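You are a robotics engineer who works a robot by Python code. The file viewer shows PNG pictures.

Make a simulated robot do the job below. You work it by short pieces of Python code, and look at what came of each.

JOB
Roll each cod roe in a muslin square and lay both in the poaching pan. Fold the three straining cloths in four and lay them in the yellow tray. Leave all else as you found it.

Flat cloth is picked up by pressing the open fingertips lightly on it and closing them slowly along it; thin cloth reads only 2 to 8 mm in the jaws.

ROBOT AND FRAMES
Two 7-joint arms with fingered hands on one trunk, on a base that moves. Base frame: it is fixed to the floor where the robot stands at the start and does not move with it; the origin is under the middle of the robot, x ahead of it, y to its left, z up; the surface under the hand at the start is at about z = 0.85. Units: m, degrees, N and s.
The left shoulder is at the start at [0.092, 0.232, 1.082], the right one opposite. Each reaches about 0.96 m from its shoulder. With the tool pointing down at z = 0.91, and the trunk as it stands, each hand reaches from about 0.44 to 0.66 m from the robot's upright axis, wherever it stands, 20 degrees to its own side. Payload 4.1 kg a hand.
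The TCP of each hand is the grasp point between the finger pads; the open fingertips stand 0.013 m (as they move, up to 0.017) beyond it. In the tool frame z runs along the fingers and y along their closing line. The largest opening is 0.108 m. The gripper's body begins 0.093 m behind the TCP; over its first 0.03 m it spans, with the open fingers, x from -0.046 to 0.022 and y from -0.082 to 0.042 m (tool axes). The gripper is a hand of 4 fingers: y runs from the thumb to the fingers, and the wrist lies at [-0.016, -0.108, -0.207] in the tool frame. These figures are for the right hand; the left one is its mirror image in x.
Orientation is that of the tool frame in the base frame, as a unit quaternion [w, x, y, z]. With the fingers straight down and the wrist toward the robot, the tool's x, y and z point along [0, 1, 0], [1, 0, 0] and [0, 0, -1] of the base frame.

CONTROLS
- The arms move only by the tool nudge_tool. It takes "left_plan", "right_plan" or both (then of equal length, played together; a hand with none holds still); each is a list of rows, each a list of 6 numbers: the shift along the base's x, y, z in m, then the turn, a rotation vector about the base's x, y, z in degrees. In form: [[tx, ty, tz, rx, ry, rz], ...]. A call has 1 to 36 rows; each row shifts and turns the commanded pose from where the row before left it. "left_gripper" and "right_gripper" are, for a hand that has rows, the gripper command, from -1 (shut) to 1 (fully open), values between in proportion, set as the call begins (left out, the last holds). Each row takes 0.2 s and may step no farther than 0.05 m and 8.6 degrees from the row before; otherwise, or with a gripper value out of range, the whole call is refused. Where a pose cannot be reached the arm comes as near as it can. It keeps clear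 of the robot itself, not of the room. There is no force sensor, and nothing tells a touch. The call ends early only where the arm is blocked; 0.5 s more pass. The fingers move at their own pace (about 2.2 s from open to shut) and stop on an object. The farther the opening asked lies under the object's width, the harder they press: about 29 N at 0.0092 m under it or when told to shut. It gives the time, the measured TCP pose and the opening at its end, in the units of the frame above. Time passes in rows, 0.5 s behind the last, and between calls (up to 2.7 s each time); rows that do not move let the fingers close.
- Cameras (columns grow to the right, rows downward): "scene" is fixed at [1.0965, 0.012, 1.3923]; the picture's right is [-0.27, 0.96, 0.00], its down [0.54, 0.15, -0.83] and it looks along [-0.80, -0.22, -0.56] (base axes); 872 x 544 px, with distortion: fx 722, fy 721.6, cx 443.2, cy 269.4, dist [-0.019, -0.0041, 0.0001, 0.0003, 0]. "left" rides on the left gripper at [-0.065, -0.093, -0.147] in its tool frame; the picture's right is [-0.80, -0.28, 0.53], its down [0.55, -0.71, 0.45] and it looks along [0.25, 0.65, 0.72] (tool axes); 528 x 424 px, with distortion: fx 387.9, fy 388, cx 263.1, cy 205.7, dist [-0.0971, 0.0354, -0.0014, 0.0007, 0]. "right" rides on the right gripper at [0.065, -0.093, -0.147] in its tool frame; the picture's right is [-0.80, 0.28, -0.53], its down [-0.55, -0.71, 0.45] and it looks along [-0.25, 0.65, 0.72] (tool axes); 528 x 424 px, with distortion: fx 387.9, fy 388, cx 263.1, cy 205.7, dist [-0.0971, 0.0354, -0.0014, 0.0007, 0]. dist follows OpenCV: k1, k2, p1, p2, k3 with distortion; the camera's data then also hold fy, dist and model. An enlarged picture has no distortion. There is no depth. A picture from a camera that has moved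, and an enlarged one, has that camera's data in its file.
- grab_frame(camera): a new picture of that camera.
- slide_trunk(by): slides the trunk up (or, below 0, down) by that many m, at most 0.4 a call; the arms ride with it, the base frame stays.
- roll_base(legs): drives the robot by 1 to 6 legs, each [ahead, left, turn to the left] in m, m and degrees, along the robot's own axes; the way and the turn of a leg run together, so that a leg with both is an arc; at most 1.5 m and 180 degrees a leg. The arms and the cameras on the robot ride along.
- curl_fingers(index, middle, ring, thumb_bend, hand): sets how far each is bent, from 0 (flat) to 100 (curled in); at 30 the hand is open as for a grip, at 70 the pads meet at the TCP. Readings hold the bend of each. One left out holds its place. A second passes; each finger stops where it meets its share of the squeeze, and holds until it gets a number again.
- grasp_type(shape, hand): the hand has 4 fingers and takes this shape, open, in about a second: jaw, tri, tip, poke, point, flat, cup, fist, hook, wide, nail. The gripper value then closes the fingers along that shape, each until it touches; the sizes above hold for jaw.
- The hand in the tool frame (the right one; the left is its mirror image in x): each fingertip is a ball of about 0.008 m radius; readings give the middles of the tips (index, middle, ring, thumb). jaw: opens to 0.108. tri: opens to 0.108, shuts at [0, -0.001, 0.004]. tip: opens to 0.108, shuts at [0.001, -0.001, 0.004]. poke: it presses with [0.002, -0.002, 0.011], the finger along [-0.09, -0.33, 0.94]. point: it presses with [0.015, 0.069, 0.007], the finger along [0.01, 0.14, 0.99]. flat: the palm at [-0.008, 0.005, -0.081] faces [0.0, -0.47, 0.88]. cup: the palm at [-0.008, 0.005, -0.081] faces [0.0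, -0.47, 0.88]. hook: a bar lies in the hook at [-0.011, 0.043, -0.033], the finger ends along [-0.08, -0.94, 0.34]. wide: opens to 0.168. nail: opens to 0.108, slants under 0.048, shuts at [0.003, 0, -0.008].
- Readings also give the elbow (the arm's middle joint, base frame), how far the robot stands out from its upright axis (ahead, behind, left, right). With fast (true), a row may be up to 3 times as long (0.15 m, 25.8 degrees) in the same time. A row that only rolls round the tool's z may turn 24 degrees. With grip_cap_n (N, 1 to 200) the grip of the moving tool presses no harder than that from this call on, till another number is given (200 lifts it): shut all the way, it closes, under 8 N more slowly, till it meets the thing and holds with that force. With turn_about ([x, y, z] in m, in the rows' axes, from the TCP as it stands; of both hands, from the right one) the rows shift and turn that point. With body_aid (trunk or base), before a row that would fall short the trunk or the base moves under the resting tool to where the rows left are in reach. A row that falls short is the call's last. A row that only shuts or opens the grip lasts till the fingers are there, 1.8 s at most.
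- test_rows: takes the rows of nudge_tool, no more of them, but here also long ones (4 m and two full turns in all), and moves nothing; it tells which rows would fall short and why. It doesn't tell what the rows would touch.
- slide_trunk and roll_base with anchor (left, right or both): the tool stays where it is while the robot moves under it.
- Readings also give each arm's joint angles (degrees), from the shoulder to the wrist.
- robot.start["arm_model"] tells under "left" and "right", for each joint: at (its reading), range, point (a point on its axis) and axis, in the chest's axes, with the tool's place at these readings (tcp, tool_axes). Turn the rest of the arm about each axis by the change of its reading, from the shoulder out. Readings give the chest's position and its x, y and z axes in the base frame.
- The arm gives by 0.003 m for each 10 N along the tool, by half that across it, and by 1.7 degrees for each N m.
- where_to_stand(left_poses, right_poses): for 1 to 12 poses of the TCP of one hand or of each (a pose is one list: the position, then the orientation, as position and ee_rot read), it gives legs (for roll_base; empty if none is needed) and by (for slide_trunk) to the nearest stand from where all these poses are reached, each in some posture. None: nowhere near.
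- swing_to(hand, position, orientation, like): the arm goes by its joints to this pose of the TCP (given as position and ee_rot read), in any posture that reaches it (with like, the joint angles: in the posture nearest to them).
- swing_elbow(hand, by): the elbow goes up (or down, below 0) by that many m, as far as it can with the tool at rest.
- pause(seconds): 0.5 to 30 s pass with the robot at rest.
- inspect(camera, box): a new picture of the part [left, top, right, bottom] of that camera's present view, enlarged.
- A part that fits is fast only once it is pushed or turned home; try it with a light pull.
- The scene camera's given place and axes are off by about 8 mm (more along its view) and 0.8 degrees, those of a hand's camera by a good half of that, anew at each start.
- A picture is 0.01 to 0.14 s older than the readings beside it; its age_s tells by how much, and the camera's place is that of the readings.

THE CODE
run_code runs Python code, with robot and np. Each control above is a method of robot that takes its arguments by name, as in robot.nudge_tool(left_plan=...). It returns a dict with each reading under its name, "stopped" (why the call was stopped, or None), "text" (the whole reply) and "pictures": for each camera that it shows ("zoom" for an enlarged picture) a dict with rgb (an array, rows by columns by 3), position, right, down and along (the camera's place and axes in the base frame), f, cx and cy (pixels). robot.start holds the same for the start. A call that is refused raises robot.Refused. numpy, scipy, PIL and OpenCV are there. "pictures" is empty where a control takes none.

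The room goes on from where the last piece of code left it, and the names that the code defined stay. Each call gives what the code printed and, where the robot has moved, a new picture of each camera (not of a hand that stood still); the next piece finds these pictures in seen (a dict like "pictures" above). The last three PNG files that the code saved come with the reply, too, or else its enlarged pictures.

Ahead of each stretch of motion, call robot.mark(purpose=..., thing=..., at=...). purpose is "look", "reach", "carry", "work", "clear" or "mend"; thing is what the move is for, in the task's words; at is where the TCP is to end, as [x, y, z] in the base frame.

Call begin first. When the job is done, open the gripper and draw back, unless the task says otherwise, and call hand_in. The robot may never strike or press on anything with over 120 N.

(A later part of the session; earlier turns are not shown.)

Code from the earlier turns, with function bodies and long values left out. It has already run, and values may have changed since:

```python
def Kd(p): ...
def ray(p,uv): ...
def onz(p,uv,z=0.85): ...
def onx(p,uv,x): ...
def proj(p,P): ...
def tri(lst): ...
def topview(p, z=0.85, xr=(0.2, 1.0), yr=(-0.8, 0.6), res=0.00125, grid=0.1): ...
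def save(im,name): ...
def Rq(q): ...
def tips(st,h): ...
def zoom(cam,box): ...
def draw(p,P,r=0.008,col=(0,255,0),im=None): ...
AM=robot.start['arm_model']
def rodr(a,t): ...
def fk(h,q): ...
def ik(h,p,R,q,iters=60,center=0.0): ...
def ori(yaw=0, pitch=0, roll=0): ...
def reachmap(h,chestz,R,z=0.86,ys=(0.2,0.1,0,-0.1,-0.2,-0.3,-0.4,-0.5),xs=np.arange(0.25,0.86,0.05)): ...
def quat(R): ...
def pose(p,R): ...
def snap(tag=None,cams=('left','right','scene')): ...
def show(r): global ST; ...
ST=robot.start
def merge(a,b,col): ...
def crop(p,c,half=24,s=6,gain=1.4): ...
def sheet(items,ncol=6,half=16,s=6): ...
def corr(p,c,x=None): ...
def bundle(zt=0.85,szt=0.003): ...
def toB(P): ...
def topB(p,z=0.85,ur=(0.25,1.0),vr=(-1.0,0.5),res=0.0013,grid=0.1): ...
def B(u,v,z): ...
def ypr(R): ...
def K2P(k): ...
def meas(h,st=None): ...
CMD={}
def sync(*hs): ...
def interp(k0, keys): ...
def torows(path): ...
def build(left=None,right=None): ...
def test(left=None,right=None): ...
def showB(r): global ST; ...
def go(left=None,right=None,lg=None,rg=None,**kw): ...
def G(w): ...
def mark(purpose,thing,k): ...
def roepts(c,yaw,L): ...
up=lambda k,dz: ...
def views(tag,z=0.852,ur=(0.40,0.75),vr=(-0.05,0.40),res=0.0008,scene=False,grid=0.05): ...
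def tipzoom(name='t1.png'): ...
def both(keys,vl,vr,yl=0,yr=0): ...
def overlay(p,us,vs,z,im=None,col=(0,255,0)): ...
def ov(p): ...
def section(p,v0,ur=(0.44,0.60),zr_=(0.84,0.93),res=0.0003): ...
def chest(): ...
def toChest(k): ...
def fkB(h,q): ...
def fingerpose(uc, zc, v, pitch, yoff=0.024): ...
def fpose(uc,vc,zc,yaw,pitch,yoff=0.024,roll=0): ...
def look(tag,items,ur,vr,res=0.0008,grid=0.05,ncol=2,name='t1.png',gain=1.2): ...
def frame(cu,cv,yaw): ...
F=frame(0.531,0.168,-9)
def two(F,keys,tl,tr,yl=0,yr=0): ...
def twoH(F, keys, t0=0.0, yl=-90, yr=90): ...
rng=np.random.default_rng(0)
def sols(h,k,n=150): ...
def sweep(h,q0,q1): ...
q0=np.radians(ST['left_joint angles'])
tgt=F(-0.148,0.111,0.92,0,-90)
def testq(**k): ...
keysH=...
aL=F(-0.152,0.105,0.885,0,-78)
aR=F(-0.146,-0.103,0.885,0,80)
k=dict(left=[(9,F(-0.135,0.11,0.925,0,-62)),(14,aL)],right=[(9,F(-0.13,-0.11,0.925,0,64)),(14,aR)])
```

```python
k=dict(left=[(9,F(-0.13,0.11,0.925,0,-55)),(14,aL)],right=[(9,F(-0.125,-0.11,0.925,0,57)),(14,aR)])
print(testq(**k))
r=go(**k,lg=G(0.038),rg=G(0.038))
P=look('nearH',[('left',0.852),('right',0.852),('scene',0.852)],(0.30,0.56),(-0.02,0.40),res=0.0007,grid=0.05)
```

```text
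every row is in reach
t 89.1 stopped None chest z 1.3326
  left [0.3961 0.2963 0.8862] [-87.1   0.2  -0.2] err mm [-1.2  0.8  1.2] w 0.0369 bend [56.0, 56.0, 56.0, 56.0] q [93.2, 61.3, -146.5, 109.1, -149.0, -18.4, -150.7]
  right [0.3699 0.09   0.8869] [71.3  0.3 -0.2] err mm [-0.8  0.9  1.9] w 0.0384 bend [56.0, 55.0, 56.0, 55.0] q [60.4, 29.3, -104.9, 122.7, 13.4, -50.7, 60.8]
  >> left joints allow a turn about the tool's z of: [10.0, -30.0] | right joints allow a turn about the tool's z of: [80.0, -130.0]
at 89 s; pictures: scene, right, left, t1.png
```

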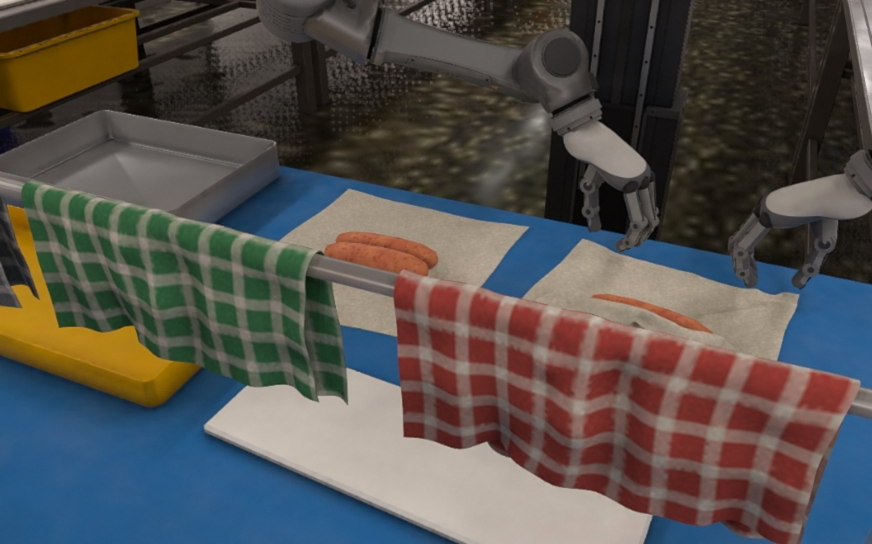

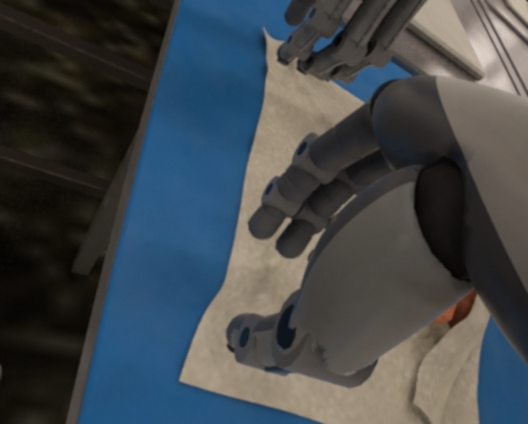

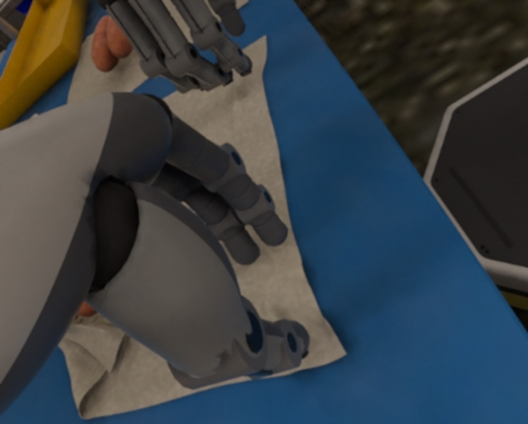

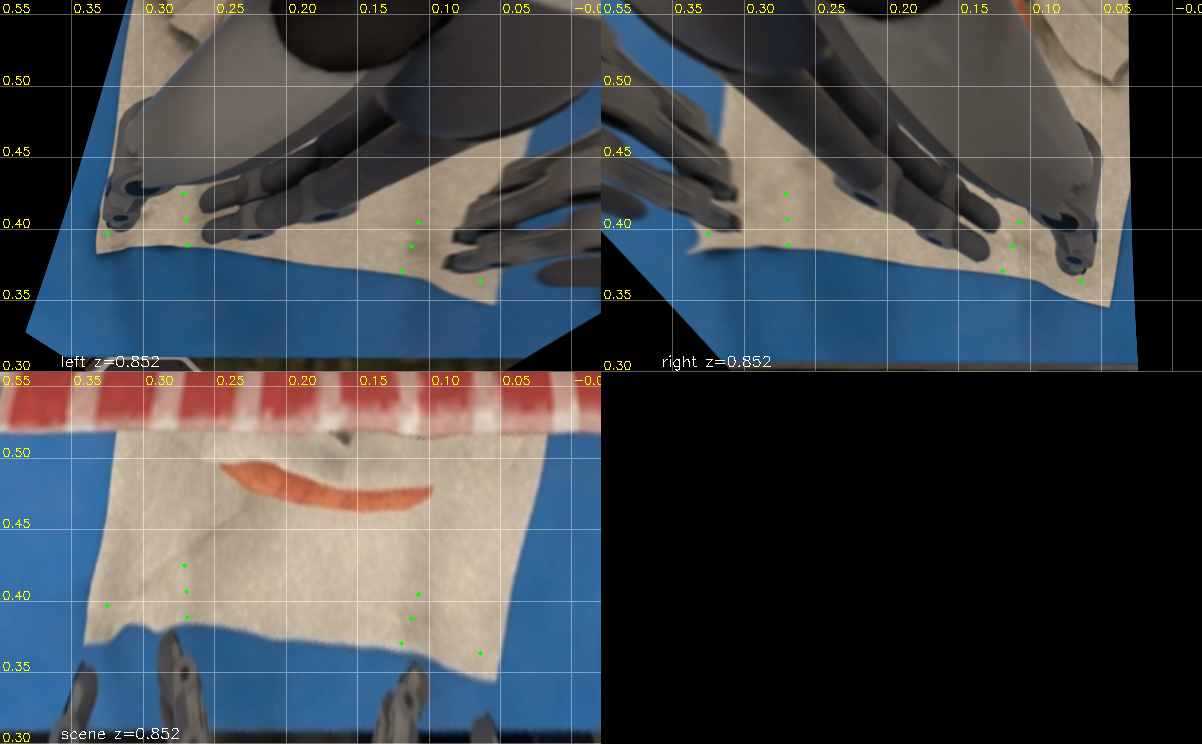

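```python
pL=F(-0.148,0.100,0.860,0,-78); pR=F(-0.145,-0.103,0.860,0,80)
cL=F(-0.148,0.082,0.860,0,-78); cR=F(-0.145,-0.085,0.860,0,80)
rest=dict(left=[(3,up(pL,0.007)),(5,pL),(10,cL),(13,F(-0.14,0.082,0.882,0,-78,-1)),(17,F(-0.10,0.082,0.935,0,-76,-6)),(21,F(-0.02,0.082,0.972,0,-74,-14)),(25,F(0.045,0.082,0.945,0,-72,-20)),(29,F(0.062,0.082,0.89,0,-72,-22))],
 right=[(3,up(pR,0.007)),(5,pR),(10,cR),(13,F(-0.137,-0.085,0.882,0,80,2)),(17,F(-0.10,-0.085,0.935,0,80,12)),(21,F(-0.02,-0.085,0.972,0,80,25)),(25,F(0.045,-0.085,0.945,0,80,35)),(29,F(0.062,-0.085,0.89,0,80,38))])
res=testq(**rest);print(res)
if res.startswith('every'):
    mark('reach','muslin square',pR)
    r=go(left=[(3,up(pL,0.007)),(5,pL)],right=[(3,up(pR,0.007)),(5,pR)])
    mark('work','muslin square',F(-0.137,-0.085,0.882))
    r=go(left=[(1,pL),(6,cL),(8,cL),(11,F(-0.14,0.082,0.882,0,-78,-1))],right=[(1,pR),(6,cR),(8,cR),(11,F(-0.137,-0.085,0.882,0,80,2))],lg=-1,rg=-1,grip_cap_n=15)
    tipzoom()
```

```text
every row is in reach
t 90.3 stopped None chest z 1.3331
  left [0.3973 0.2916 0.8623] [-86.9   0.   -0.2] err mm [-3.2  1.7  2.3] w 0.0375 bend [56.0, 56.0, 56.0, 56.0] q [89.0, 59.7, -143.6, 106.3, -148.7, -17.6, -151.4]
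  right [0.3684 0.0904 0.8634] [71.2  0.4 -0.3] err mm [-3.3  1.5  3.4] w 0.0384 bend [56.0, 56.0, 56.0, 55.0] q [58.5, 28.5, -106.0, 119.3, 11.1, -48.4, 61.0]
  >> left joints allow a turn about the tool's z of: [20.0, -30.0] | right joints allow a turn about the tool's z of: [100.0, -140.0]
t 93.2 stopped None chest z 1.3335
  left [0.404 0.273 0.883] [-87.1  -0.1  -1.4] err mm [-1.6  2.2  1. ] w 0.0 bend [69.0, 71.0, 72.0, 70.0] q [93.1, 57.7, -144.9, 108.4, -147.7, -17.3, -148.3]
  right [0.3807 0.1074 0.8838] [71.2  0.1  2. ] err mm [-1.7  2.   1.8] w 0.0001 bend [70.0, 71.0, 71.0, 70.0] q [61.9, 27.6, -104.0, 119.3, 17.3, -47.1, 60.5]
  >> left joints allow a turn about the tool's z of: [20.0, -30.0] | right joints allow a turn about the tool's z of: [80.0, -140.0]
at 93 s; pictures: scene, right, left, t1.png
```

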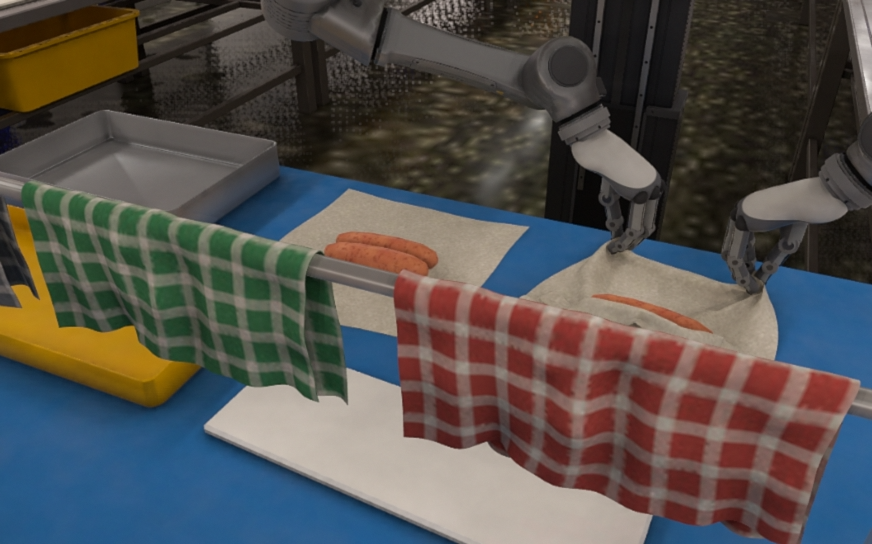

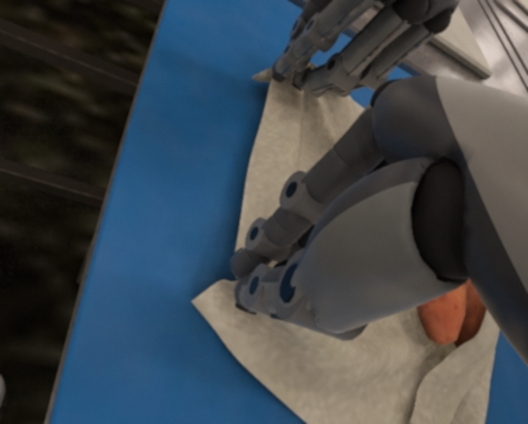

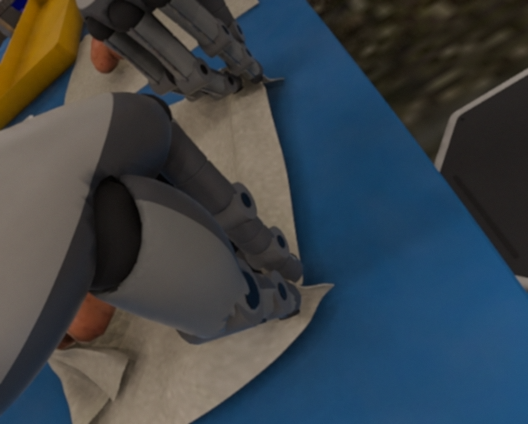

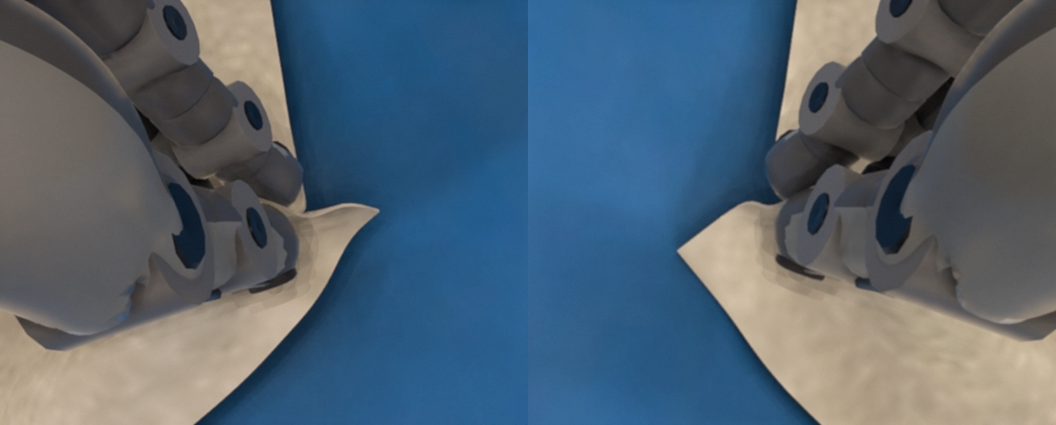

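```python
mark('work','muslin square',F(0.06,-0.088,0.895))
k=dict(left=[(4,F(-0.095,0.085,0.933,0,-76,-6)),(8,F(-0.02,0.086,0.965,0,-74,-14)),(12,F(0.035,0.086,0.945,0,-72,-22))],
 right=[(4,F(-0.095,-0.088,0.933,0,80,12)),(8,F(-0.02,-0.089,0.965,0,80,25)),(12,F(0.035,-0.089,0.945,0,80,35))])
r=go(**k)
zs=zoom('scene',[520,200,830,380]);save(zs['rgb'],'t1.png')
```

```text
t 96.1 stopped None chest z 1.3299
  left [0.5763 0.2482 0.9467] [-81.1  -0.1 -22. ] err mm [-2.7  0.8  1.7] w 0.0 bend [68.0, 71.0, 72.0, 70.0] q [96.4, 41.0, -143.5, 70.5, -163.8, -56.5, -97.0]
  right [0.5518 0.0779 0.9467] [71.1  0.2 35.1] err mm [0.1 3.3 1.7] w 0.0001 bend [70.0, 71.0, 72.0, 70.0] q [98.3, 17.9, -145.1, 82.4, 51.2, 40.5, 80.2]
  >> left joints allow a turn about the tool's z of: [30.0, -40.0] | right joints allow a turn about the tool's z of: [50.0, -50.0]
at 96 s; pictures: scene, right, left, t1.png
```

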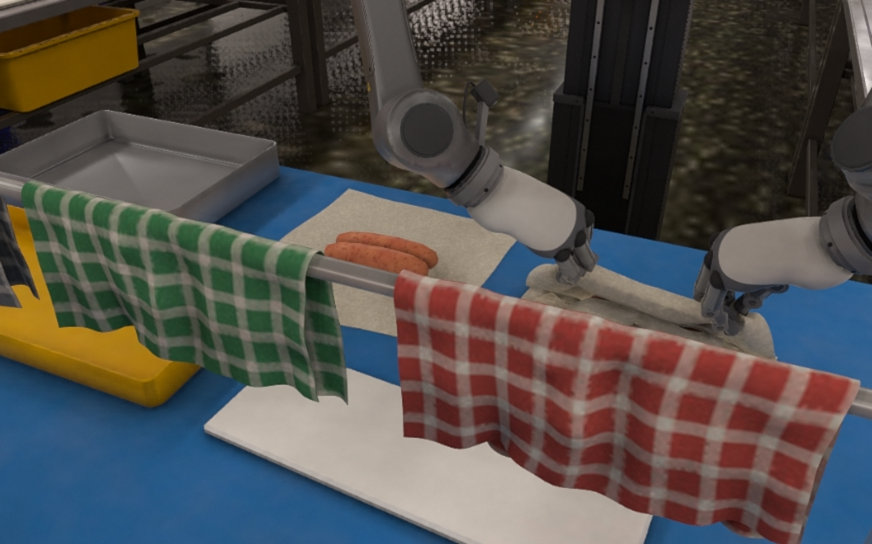

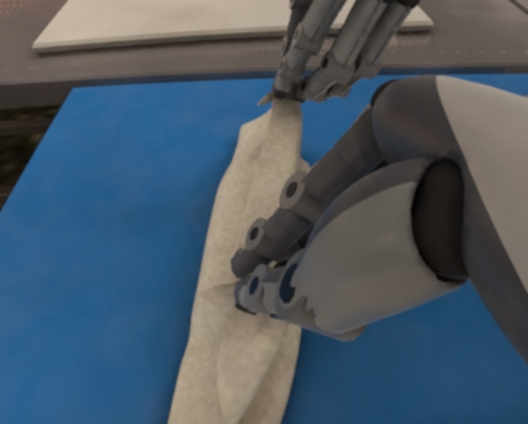

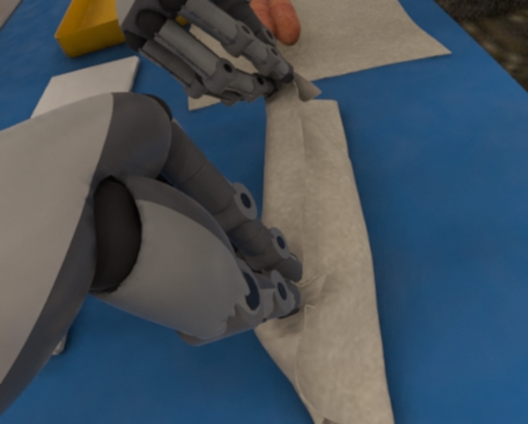

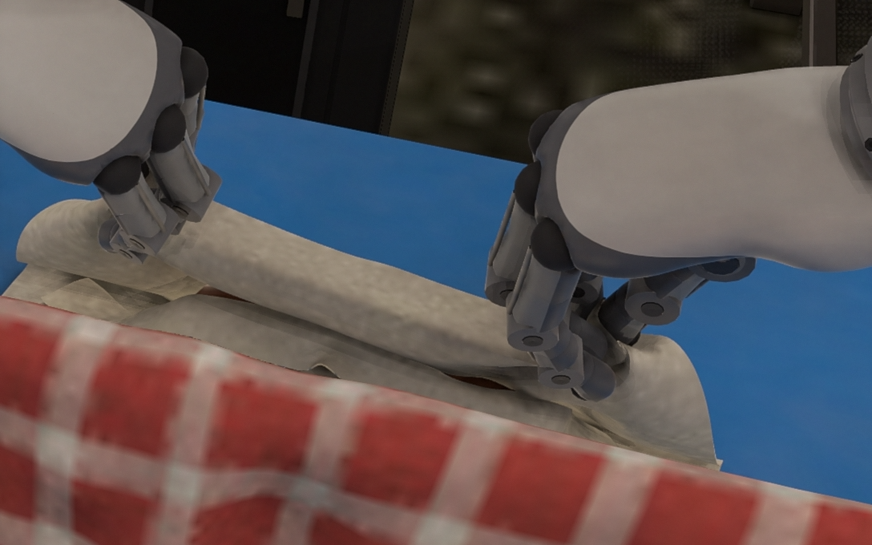

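```python
k=dict(left=[(3,F(0.062,0.087,0.925,0,-72,-24)),(7,F(0.078,0.086,0.895,0,-72,-24))],right=[(3,F(0.062,-0.090,0.925,0,80,37)),(7,F(0.078,-0.089,0.895,0,80,38))])
res=testq(**k);print(res)
if res.startswith('every'):
    r=go(**k)
    zs=zoom('scene',[520,230,830,400]);save(zs['rgb'],'t1.png')
    a=zoom('left',[130,40,480,424]);b=zoom('right',[80,40,430,424]);save(np.clip(np.hstack([a['rgb'],b['rgb']])*1.3,0,255).astype(np.uint8),'t2.png')
```

```text
every row is in reach
t 101.0 stopped None chest z 1.3345
  left [0.6194 0.2422 0.8954] [-80.9   0.1 -23.9] err mm [-2.   1.4  0.4] w 0.0 bend [68.0, 71.0, 72.0, 70.0] q [85.0, 32.4, -140.2, 47.4, -164.4, -67.2, -93.5]
  right [0.5928 0.0703 0.8963] [70.8  0.2 37.9] err mm [-1.3  2.4  1.3] w 0.0001 bend [70.0, 71.0, 72.0, 70.0] q [83.8, 14.4, -141.7, 55.5, 34.8, 51.7, 95.8]
  >> left joints allow a turn about the tool's z of: [20.0, -40.0] | right joints allow a turn about the tool's z of: [50.0, -20.0]
at 101 s; pictures: scene, right, left, t1.png, t2.png
```

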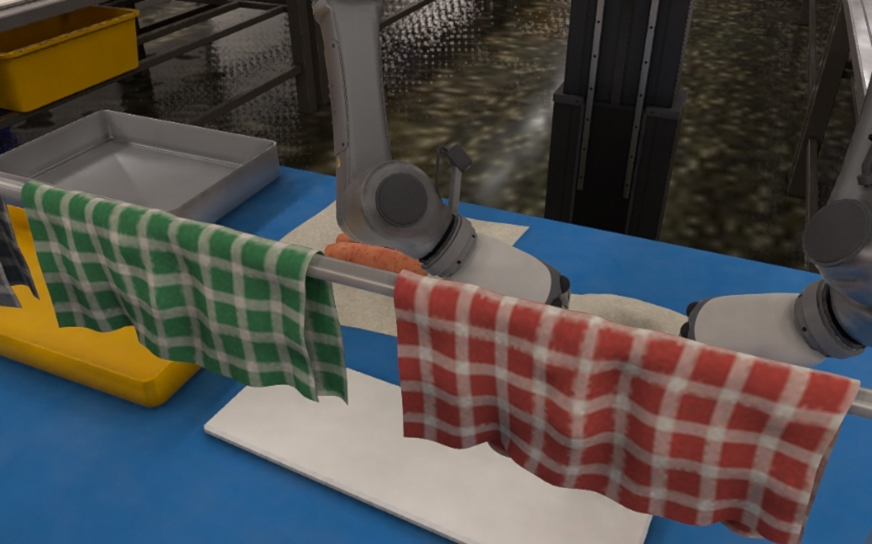

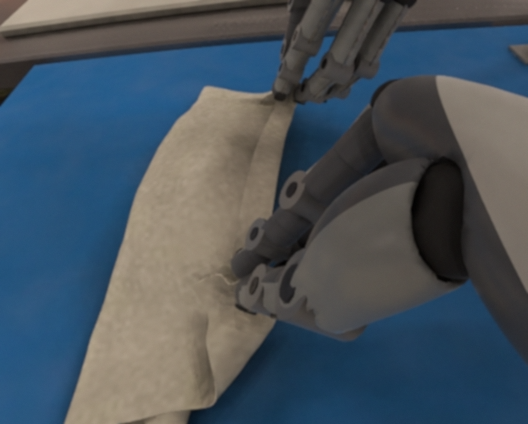

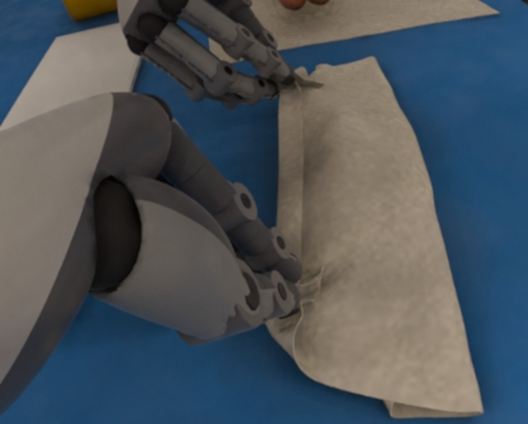

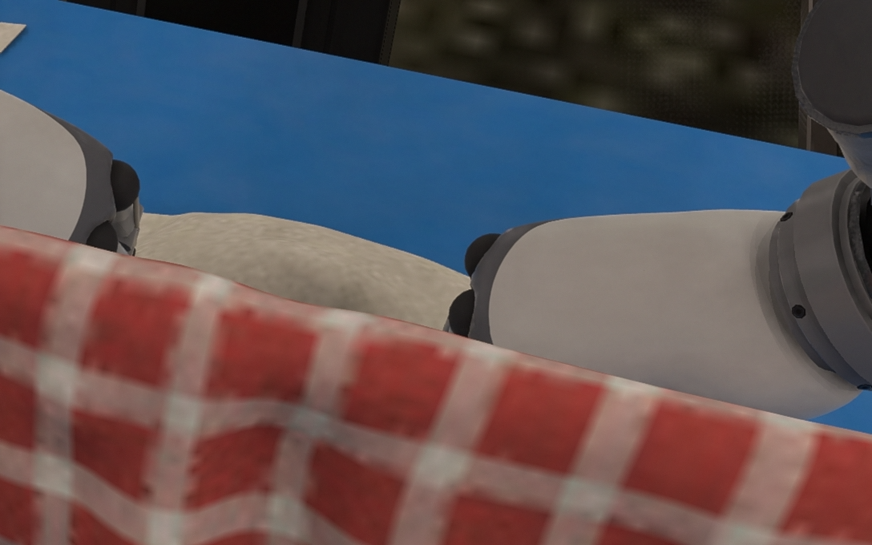

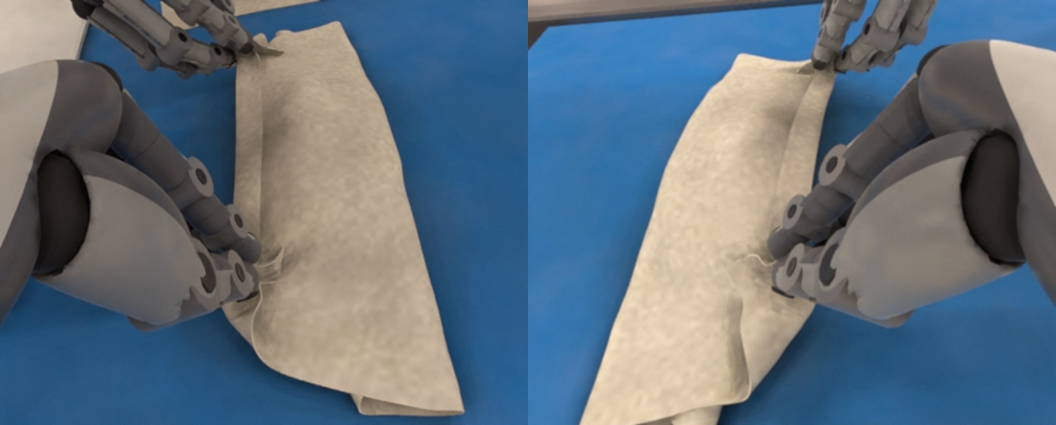

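```python
k=dict(left=[(3,F(0.079,0.085,0.880,0,-72,-24))],right=[(3,F(0.079,-0.088,0.882,0,80,38))])
r=go(**k)
mark('clear','muslin square',F(0.085,-0.11,0.95))
k=dict(left=[(3,F(0.081,0.087,0.881,0,-72,-24)),(6,F(0.094,0.097,0.897,0,-72,-21)),(10,F(0.07,0.12,0.96,0,-72,-6))],right=[(3,F(0.081,-0.090,0.883,0,80,38)),(6,F(0.094,-0.10,0.899,0,78,34)),(10,F(0.07,-0.11,0.96,0,66,14))])
res=testq(**k);print(res)
if res.startswith('every'):
    r=go(**k,lg=G(0.03),rg=G(0.03))
    zs=zoom('scene',[520,230,830,400]);save(zs['rgb'],'t2.png')
    P=look('rolled1',[('left',0.875),('right',0.875)],(0.42,0.70),(-0.02,0.40),res=0.0007,grid=0.05)
```

```text
t 104.6 stopped None chest z 1.3344
  left [0.6203 0.241  0.8813] [-80.9   0.1 -23.9] err mm [-2.   1.4  1.3] w 0.0 bend [68.0, 71.0, 72.0, 70.0] q [83.0, 31.1, -139.6, 44.5, -164.7, -67.8, -93.5]
  right [0.5926 0.07   0.8832] [70.9  0.1 37.9] err mm [-2.6  1.2  1.2] w 0.0001 bend [70.0, 71.0, 72.0, 70.0] q [80.2, 14.3, -138.1, 50.8, 28.7, 52.4, 99.0]
  >> left joints allow a turn about the tool's z of: [10.0, -40.0] | right joints allow a turn about the tool's z of: [50.0, -10.0]
every row is in reach
t 108.5 stopped None chest z 1.332
  left [0.6169 0.2767 0.9607] [-80.9   0.1  -6.2] err mm [-2.   1.2  0.7] w 0.0319 bend [59.0, 59.0, 59.0, 58.0] q [100.6, 44.7, -146.1, 74.7, -159.7, -45.4, -110.0]
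  right [0.5813 0.0491 0.9614] [57.   0.3 13.9] err mm [-1.7  0.7  1.4] w 0.0305 bend [59.0, 59.0, 59.0, 58.0] q [91.6, 34.5, -124.4, 94.9, 6.7, 0.4, 108.9]
  >> left joints allow a turn about the tool's z of: [20.0, -360.0] | right joints allow a turn about the tool's z of: [190.0, -110.0]
at 108 s; pictures: scene, right, left, t2.png, t1.png
```

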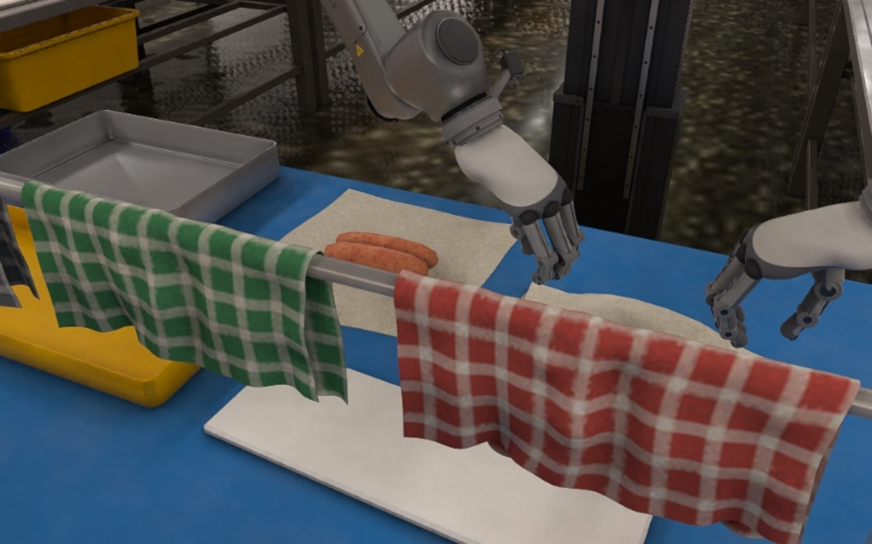

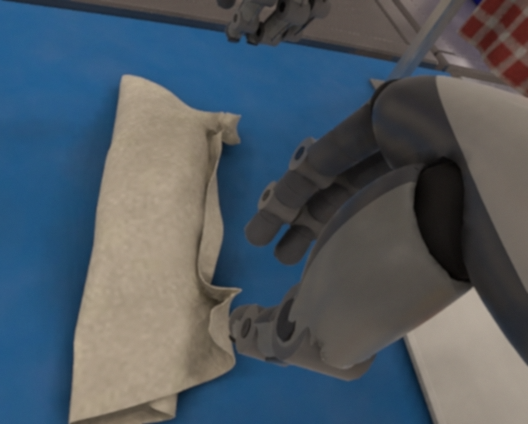

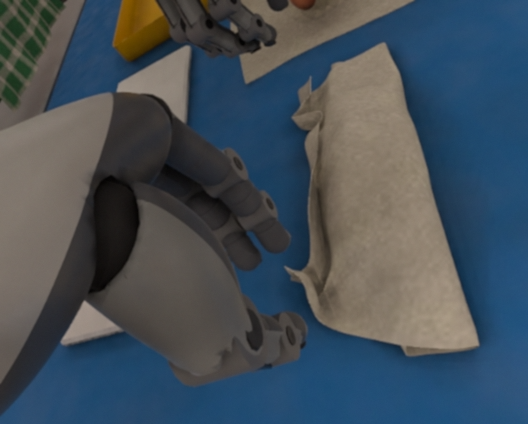

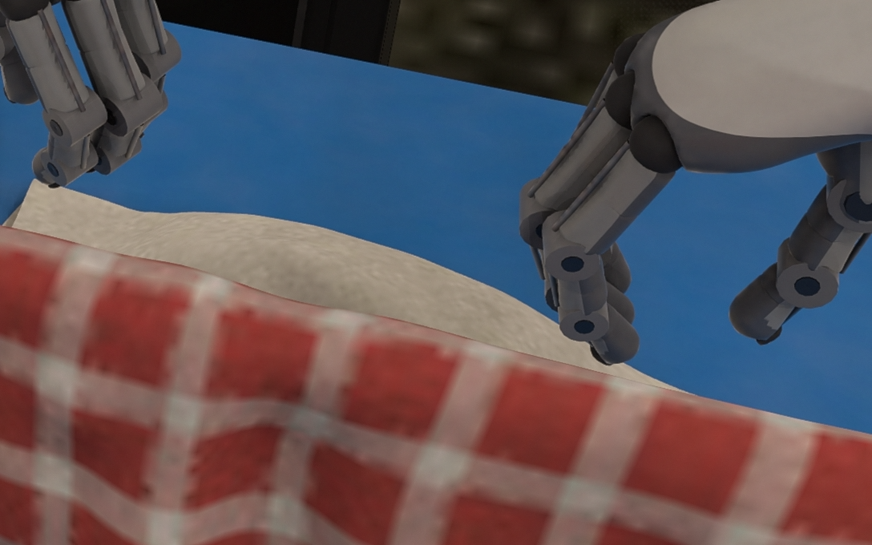

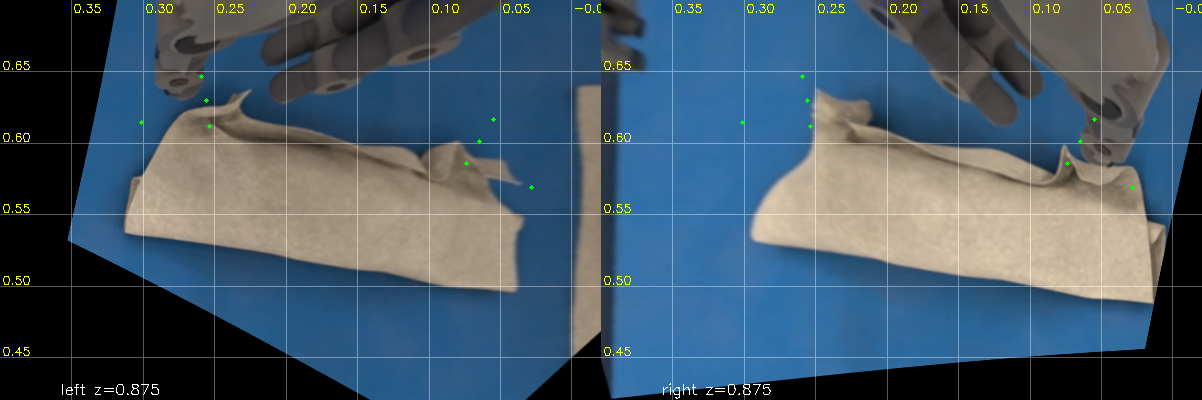

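```python
g=[0.546,0.171,0.8765,-9.5,1,0]
mark('reach','cod roe in muslin',g)
k=dict(left=[(6,[0.57,0.385,0.985,-70,0,0])],right=[(5,[0.565,0.085,0.965,27,0,6]),(11,[0.543,0.165,0.935,-8,1,0]),(16,g)])
res=testq(**k);print(res)
if res.startswith('every'):
    r=go(**k,rg=G(0.096))
    zs=zoom('right',[0,60,450,424]);save(zs['rgb'],'t2.png')
```

```text
left hand would fall short: row 6 (row 6: joint 3, 5 at its end (1 is at the shoulder); short by 0.014 m and 1.0 degrees; another posture of the arm reaches the last pose; with body_aid the robot looks for a place from which the rows are in reach)
at 108 s; pictures: scene
```

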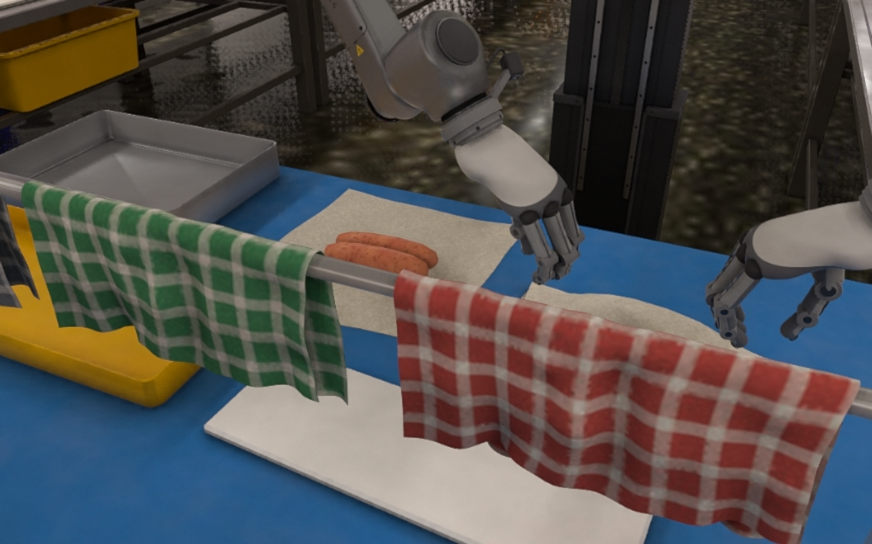

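```python
q0=np.radians(ST['left_joint angles'])
cands=[]
for (u,v,z) in ((0.55,0.38,1.0),(0.5,0.42,1.0),(0.62,0.40,1.02),(0.58,0.34,1.05)):
  for yaw in (-20,-40,-60,-80):
    for pitch in (0,15):
        tgt=[u,v,z,yaw,pitch,0];p,R=toChest(tgt)
        for q3 in (-140,-120,-100,-80):
          for j5 in (-20,40):
            seed=np.radians([90,55,q3,90,j5,-30,60-j5])
            q,e,_=ik('left',p,R,seed,iters=40)
            d=np.degrees(q)
            if e<1e-3 and d[5]<-3 and -80<d[4]<100:
                sw=sweep('left',q0,q);cands.append((sw[2],tgt,d,sw))
cands.sort(key=lambda c:c[0])
for c in cands[:10]: print(c[1],np.round(c[2]),np.round(c[3],2))
c=cands[0];q=np.radians(c[2])
for s in np.linspace(0,1,9):
    pp,RR,pts=fkB('left',q0+s*(q-q0));print(round(s,2),np.round(pp,2),'wrist',np.round(pts[5],2),'elbow',np.round(pts[3],2))
```

```text
[0.5, 0.42, 1.0, -20, 15, 0] [ 48. 100. -92. 111. -72.  -9. 160.] [0.08 0.96 0.42]
[0.55, 0.38, 1.0, -20, 15, 0] [  60.   92. -104.  112.  -42.  -15.  132.] [0.1  0.96 0.42]
[0.5, 0.42, 1.0, -20, 15, 0] [ 43. 100. -87. 112. -70.  -9. 158.] [0.08 0.96 0.43]
[0.55, 0.38, 1.0, -20, 15, 0] [ 56.  92. -99. 113. -38. -15. 127.] [0.11 0.96 0.44]
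[0.5, 0.42, 1.0, -20, 15, 0] [ 36.  99. -80. 112. -67.  -8. 154.] [0.09 0.95 0.44]
[0.58, 0.34, 1.05, -20, 15, 0] [  78.   90. -117.  119.  -20.  -20.  117.] [0.14 0.96 0.45]
[0.55, 0.38, 1.0, -20, 15, 0] [ 50.  92. -94. 114. -33. -15. 121.] [0.11 0.96 0.45]
[0.62, 0.4, 1.02, -20, 15, 0] [ 60.  88. -97. 103. -29.  -7. 122.] [0.13 0.96 0.46]
[0.5, 0.42, 1.0, -20, 15, 0] [ 29.  99. -72. 112. -62.  -7. 148.] [0.1  0.95 0.46]
[0.58, 0.34, 1.05, -20, 15, 0] [  73.   90. -112.  120.  -16.  -21.  111.] [0.15 0.96 0.47]
0.0 [0.61 0.28 0.96] wrist [0.63 0.39 1.17] elbow [0.44 0.38 1.44]
0.12 [0.58 0.23 0.96] wrist [0.58 0.41 1.12] elbow [0.42 0.43 1.41]
0.25 [0.58 0.21 0.98] wrist [0.54 0.41 1.09] elbow [0.39 0.47 1.39]
0.38 [0.61 0.23 1.  ] wrist [0.5  0.42 1.08] elbow [0.36 0.51 1.37]
0.5 [0.63 0.28 1.01] wrist [0.46 0.43 1.08] elbow [0.32 0.55 1.36]
0.62 [0.62 0.34 1.  ] wrist [0.43 0.44 1.09] elbow [0.28 0.57 1.35]
0.75 [0.59 0.39 0.98] wrist [0.4  0.46 1.11] elbow [0.23 0.6  1.36]
0.88 [0.54 0.42 0.98] wrist [0.38 0.47 1.14] elbow [0.19 0.61 1.37]
1.0 [0.5  0.42 1.  ] wrist [0.36 0.49 1.17] elbow [0.15 0.62 1.4 ]
at 108 s; pictures: none, as the robot has not moved
```

```python
tgt=[0.55,0.38,1.0,-20,15,0];p,R=K2P(tgt)
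mark('clear','muslin square',tgt)
r=robot.swing_to(hand='left',position=[float(x) for x in p],orientation=quat(R),like=[56,92,-99,113,-38,-15,127])
CMD['left']=np.array(tgt,float);showB(r)
mark('reach','cod roe in muslin',g)
k=dict(right=[(5,[0.565,0.085,0.965,27,0,6]),(11,[0.543,0.165,0.935,-8,1,0]),(16,g)])
res=testq(**k);print(res)
if res.startswith('every'):
    r=go(**k,rg=G(0.096))
    zs=zoom('right',[0,60,450,424]);save(zs['rgb'],'t2.png')
```

```text
t 112.7 stopped None chest z 1.3336
  left [0.5487 0.3815 1.0001] [-20.1  15.2   0.2] err mm [-1.3  1.5  0.1] w 0.0314 bend [59.0, 59.0, 59.0, 58.0] q [50.5, 92.6, -93.9, 113.7, -35.9, -14.8, 123.7]
  right [0.5811 0.0518 0.9601] [57.   0.3 13.9] err mm [-1.8  3.4  0.1] w 0.0305 bend [59.0, 59.0, 59.0, 58.0] q [91.4, 34.4, -124.3, 94.5, 6.8, 0.7, 108.7]
every row is in reach
t 117.0 stopped None chest z 1.3338
  left [0.5485 0.3816 1.    ] [-20.1  15.1   0.1] err mm [-1.5  1.6  0. ] w 0.0314 bend [59.0, 59.0, 59.0, 58.0] q [51.0, 92.6, -94.4, 113.9, -35.3, -15.0, 123.3]
  right [0.5453 0.1732 0.8775] [-9.4  1.1 -0.2] err mm [-0.7  2.2  1. ] w 0.0993 bend [34.0, 34.0, 34.0, 33.0] q [88.4, -0.6, -117.4, 89.4, 47.8, -72.5, 139.0]
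  >> right joints allow a turn about the tool's z of: [70.0, -160.0]
at 117 s; pictures: scene, right, left, t2.png
```

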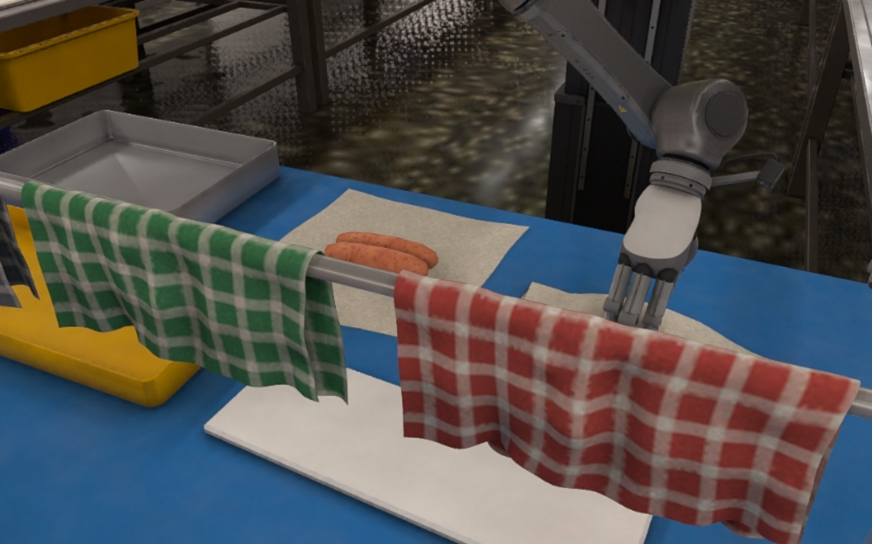

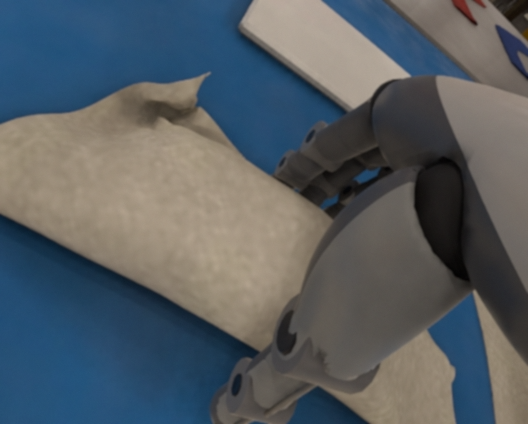

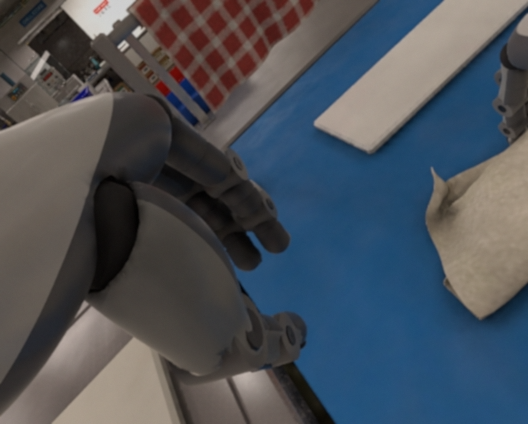

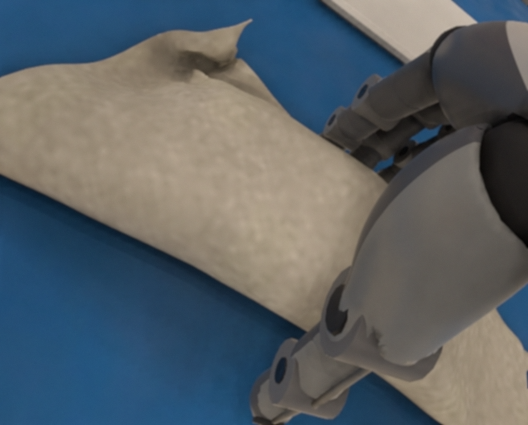

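```python
g=[0.549,0.1705,0.8760,-9.5,1,0]
r=go(right=[(1,g),(5,g)],rg=-1,grip_cap_n=9)
mark('carry','cod roe in muslin',[0.517,-0.635,0.88])
r=go(right=[(3,up(g,0.018)),(6,[0.546,0.16,0.94,-8,1,0])])
zs=zoom('scene',[500,200,830,400]);save(zs['rgb'],'t1.png')
zl=zoom('left',[300,50,528,350]);save(zl['rgb'],'t2.png')
```

```text
t 118.4 stopped None chest z 1.3338
  left [0.5486 0.3816 1.    ] [-20.1  15.1   0.1] err mm [-1.4  1.6  0. ] w 0.0314 bend [59.0, 59.0, 59.0, 58.0] q [51.0, 92.6, -94.4, 113.9, -35.3, -15.0, 123.3]
  right [0.5464 0.1723 0.8768] [-9.4  1.1 -0.2] err mm [-2.6  1.8  0.8] w 0.077 bend [45.0, 46.0, 48.0, 38.0] q [88.3, -0.4, -117.4, 89.0, 47.7, -72.1, 138.7]
  >> right joints allow a turn about the tool's z of: [70.0, -160.0]
t 120.1 stopped None chest z 1.3336
  left [0.5485 0.3815 1.0001] [-20.1  15.1   0.1] err mm [-1.5  1.5  0.1] w 0.0314 bend [59.0, 59.0, 59.0, 58.0] q [50.7, 92.5, -94.1, 113.7, -35.6, -15.0, 123.5]
  right [0.5448 0.162  0.9417] [-8.   1.2 -0.2] err mm [-1.2  2.   1.7] w 0.052 bend [64.0, 64.0, 69.0, 39.0] q [94.0, 5.2, -113.1, 99.0, 49.6, -75.2, 138.0]
  >> right joints allow a turn about the tool's z of: [80.0, -180.0]
at 120 s; pictures: scene, right, t1.png, t2.png
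```

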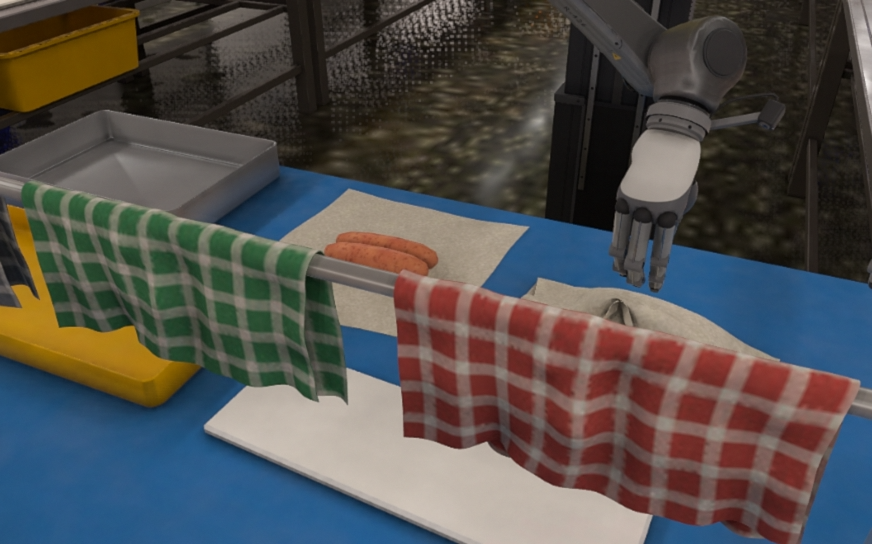

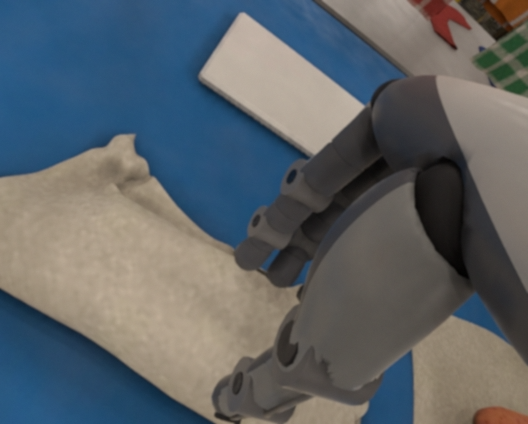

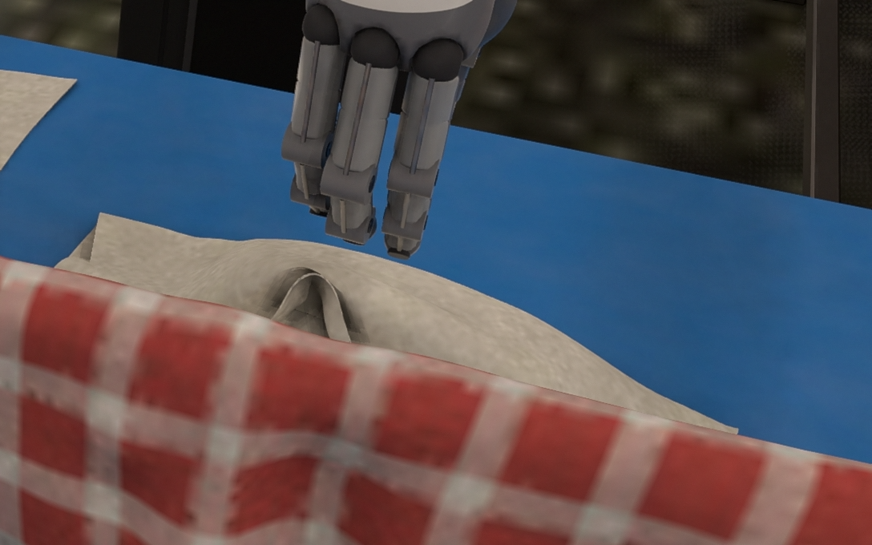

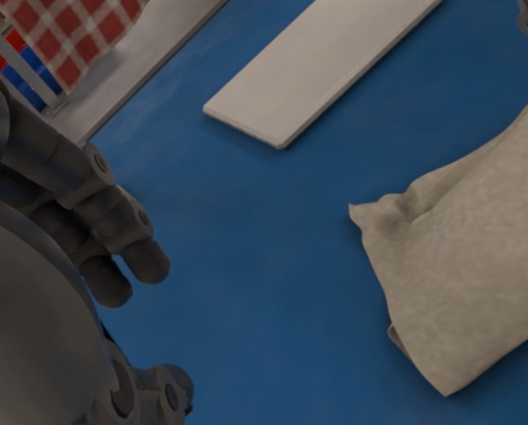

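```python
P=look('miss',[('right',0.885),('left',0.885),('scene',0.885)],(0.42,0.70),(-0.02,0.40),res=0.0007,grid=0.05)
zs=zoom('scene',[570,275,700,355]);save(zs['rgb'],'t2.png')
zr=zoom('right',[80,130,400,400]);save(np.clip(zr['rgb']*1.3,0,255).astype(np.uint8),'t3.png')
print(ST['right_bend'],robot.grab_frame(camera='right')['text'][:200])
```

```text
[64.0, 64.0, 69.0, 39.0] taken
at 122 s; pictures: t1.png, t2.png, t3.png
```

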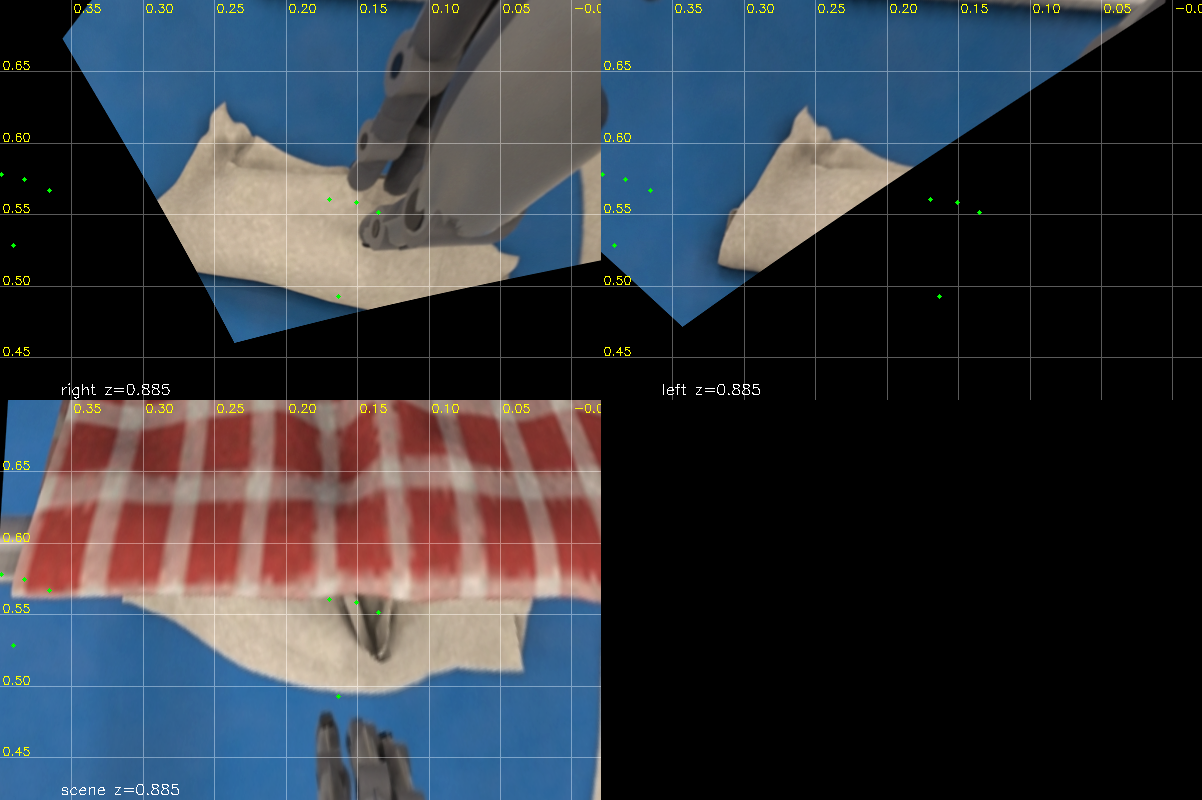

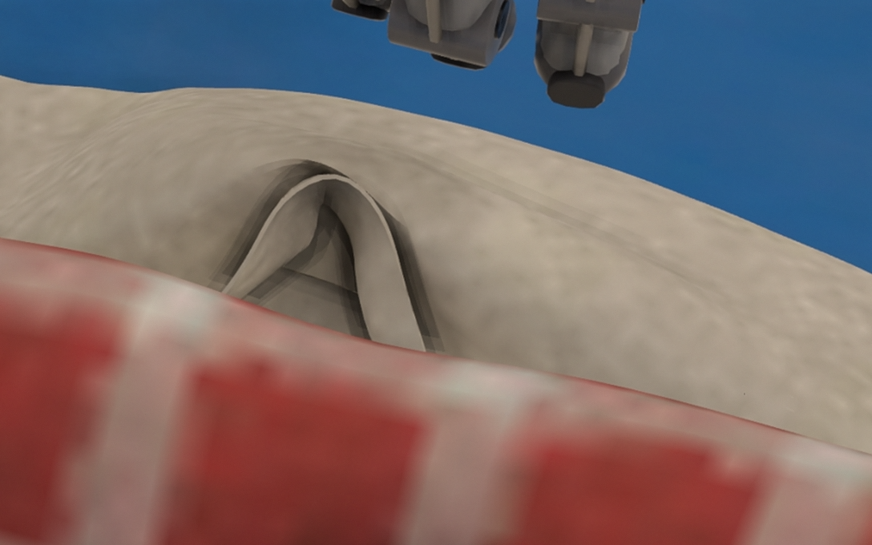

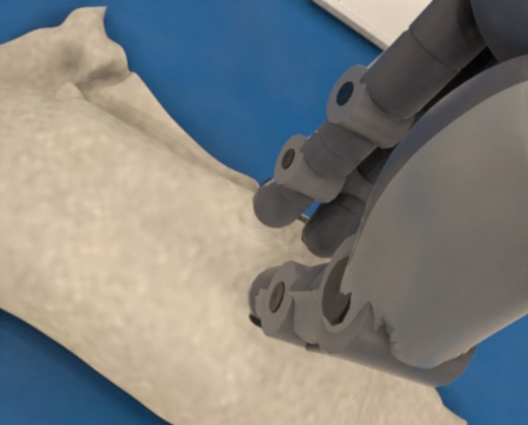

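```python
zs=corr(zoom('scene',[550,260,760,390]),'s');zr=corr(P['right'],'r');zl=corr(P['left'],'l')
ims=[]
for v0 in (0.135,0.195):
    b,c=[section(p,v0,ur=(0.46,0.62)) for p in (zr,zs)]
    ims.append(np.hstack([b,c]))
ims.append(np.hstack([section(zl,0.195,ur=(0.46,0.62)),section(zl,0.22,ur=(0.46,0.62))]))
save(np.vstack(ims),'t1.png')
```

```text
at 122 s; pictures: t1.png
```

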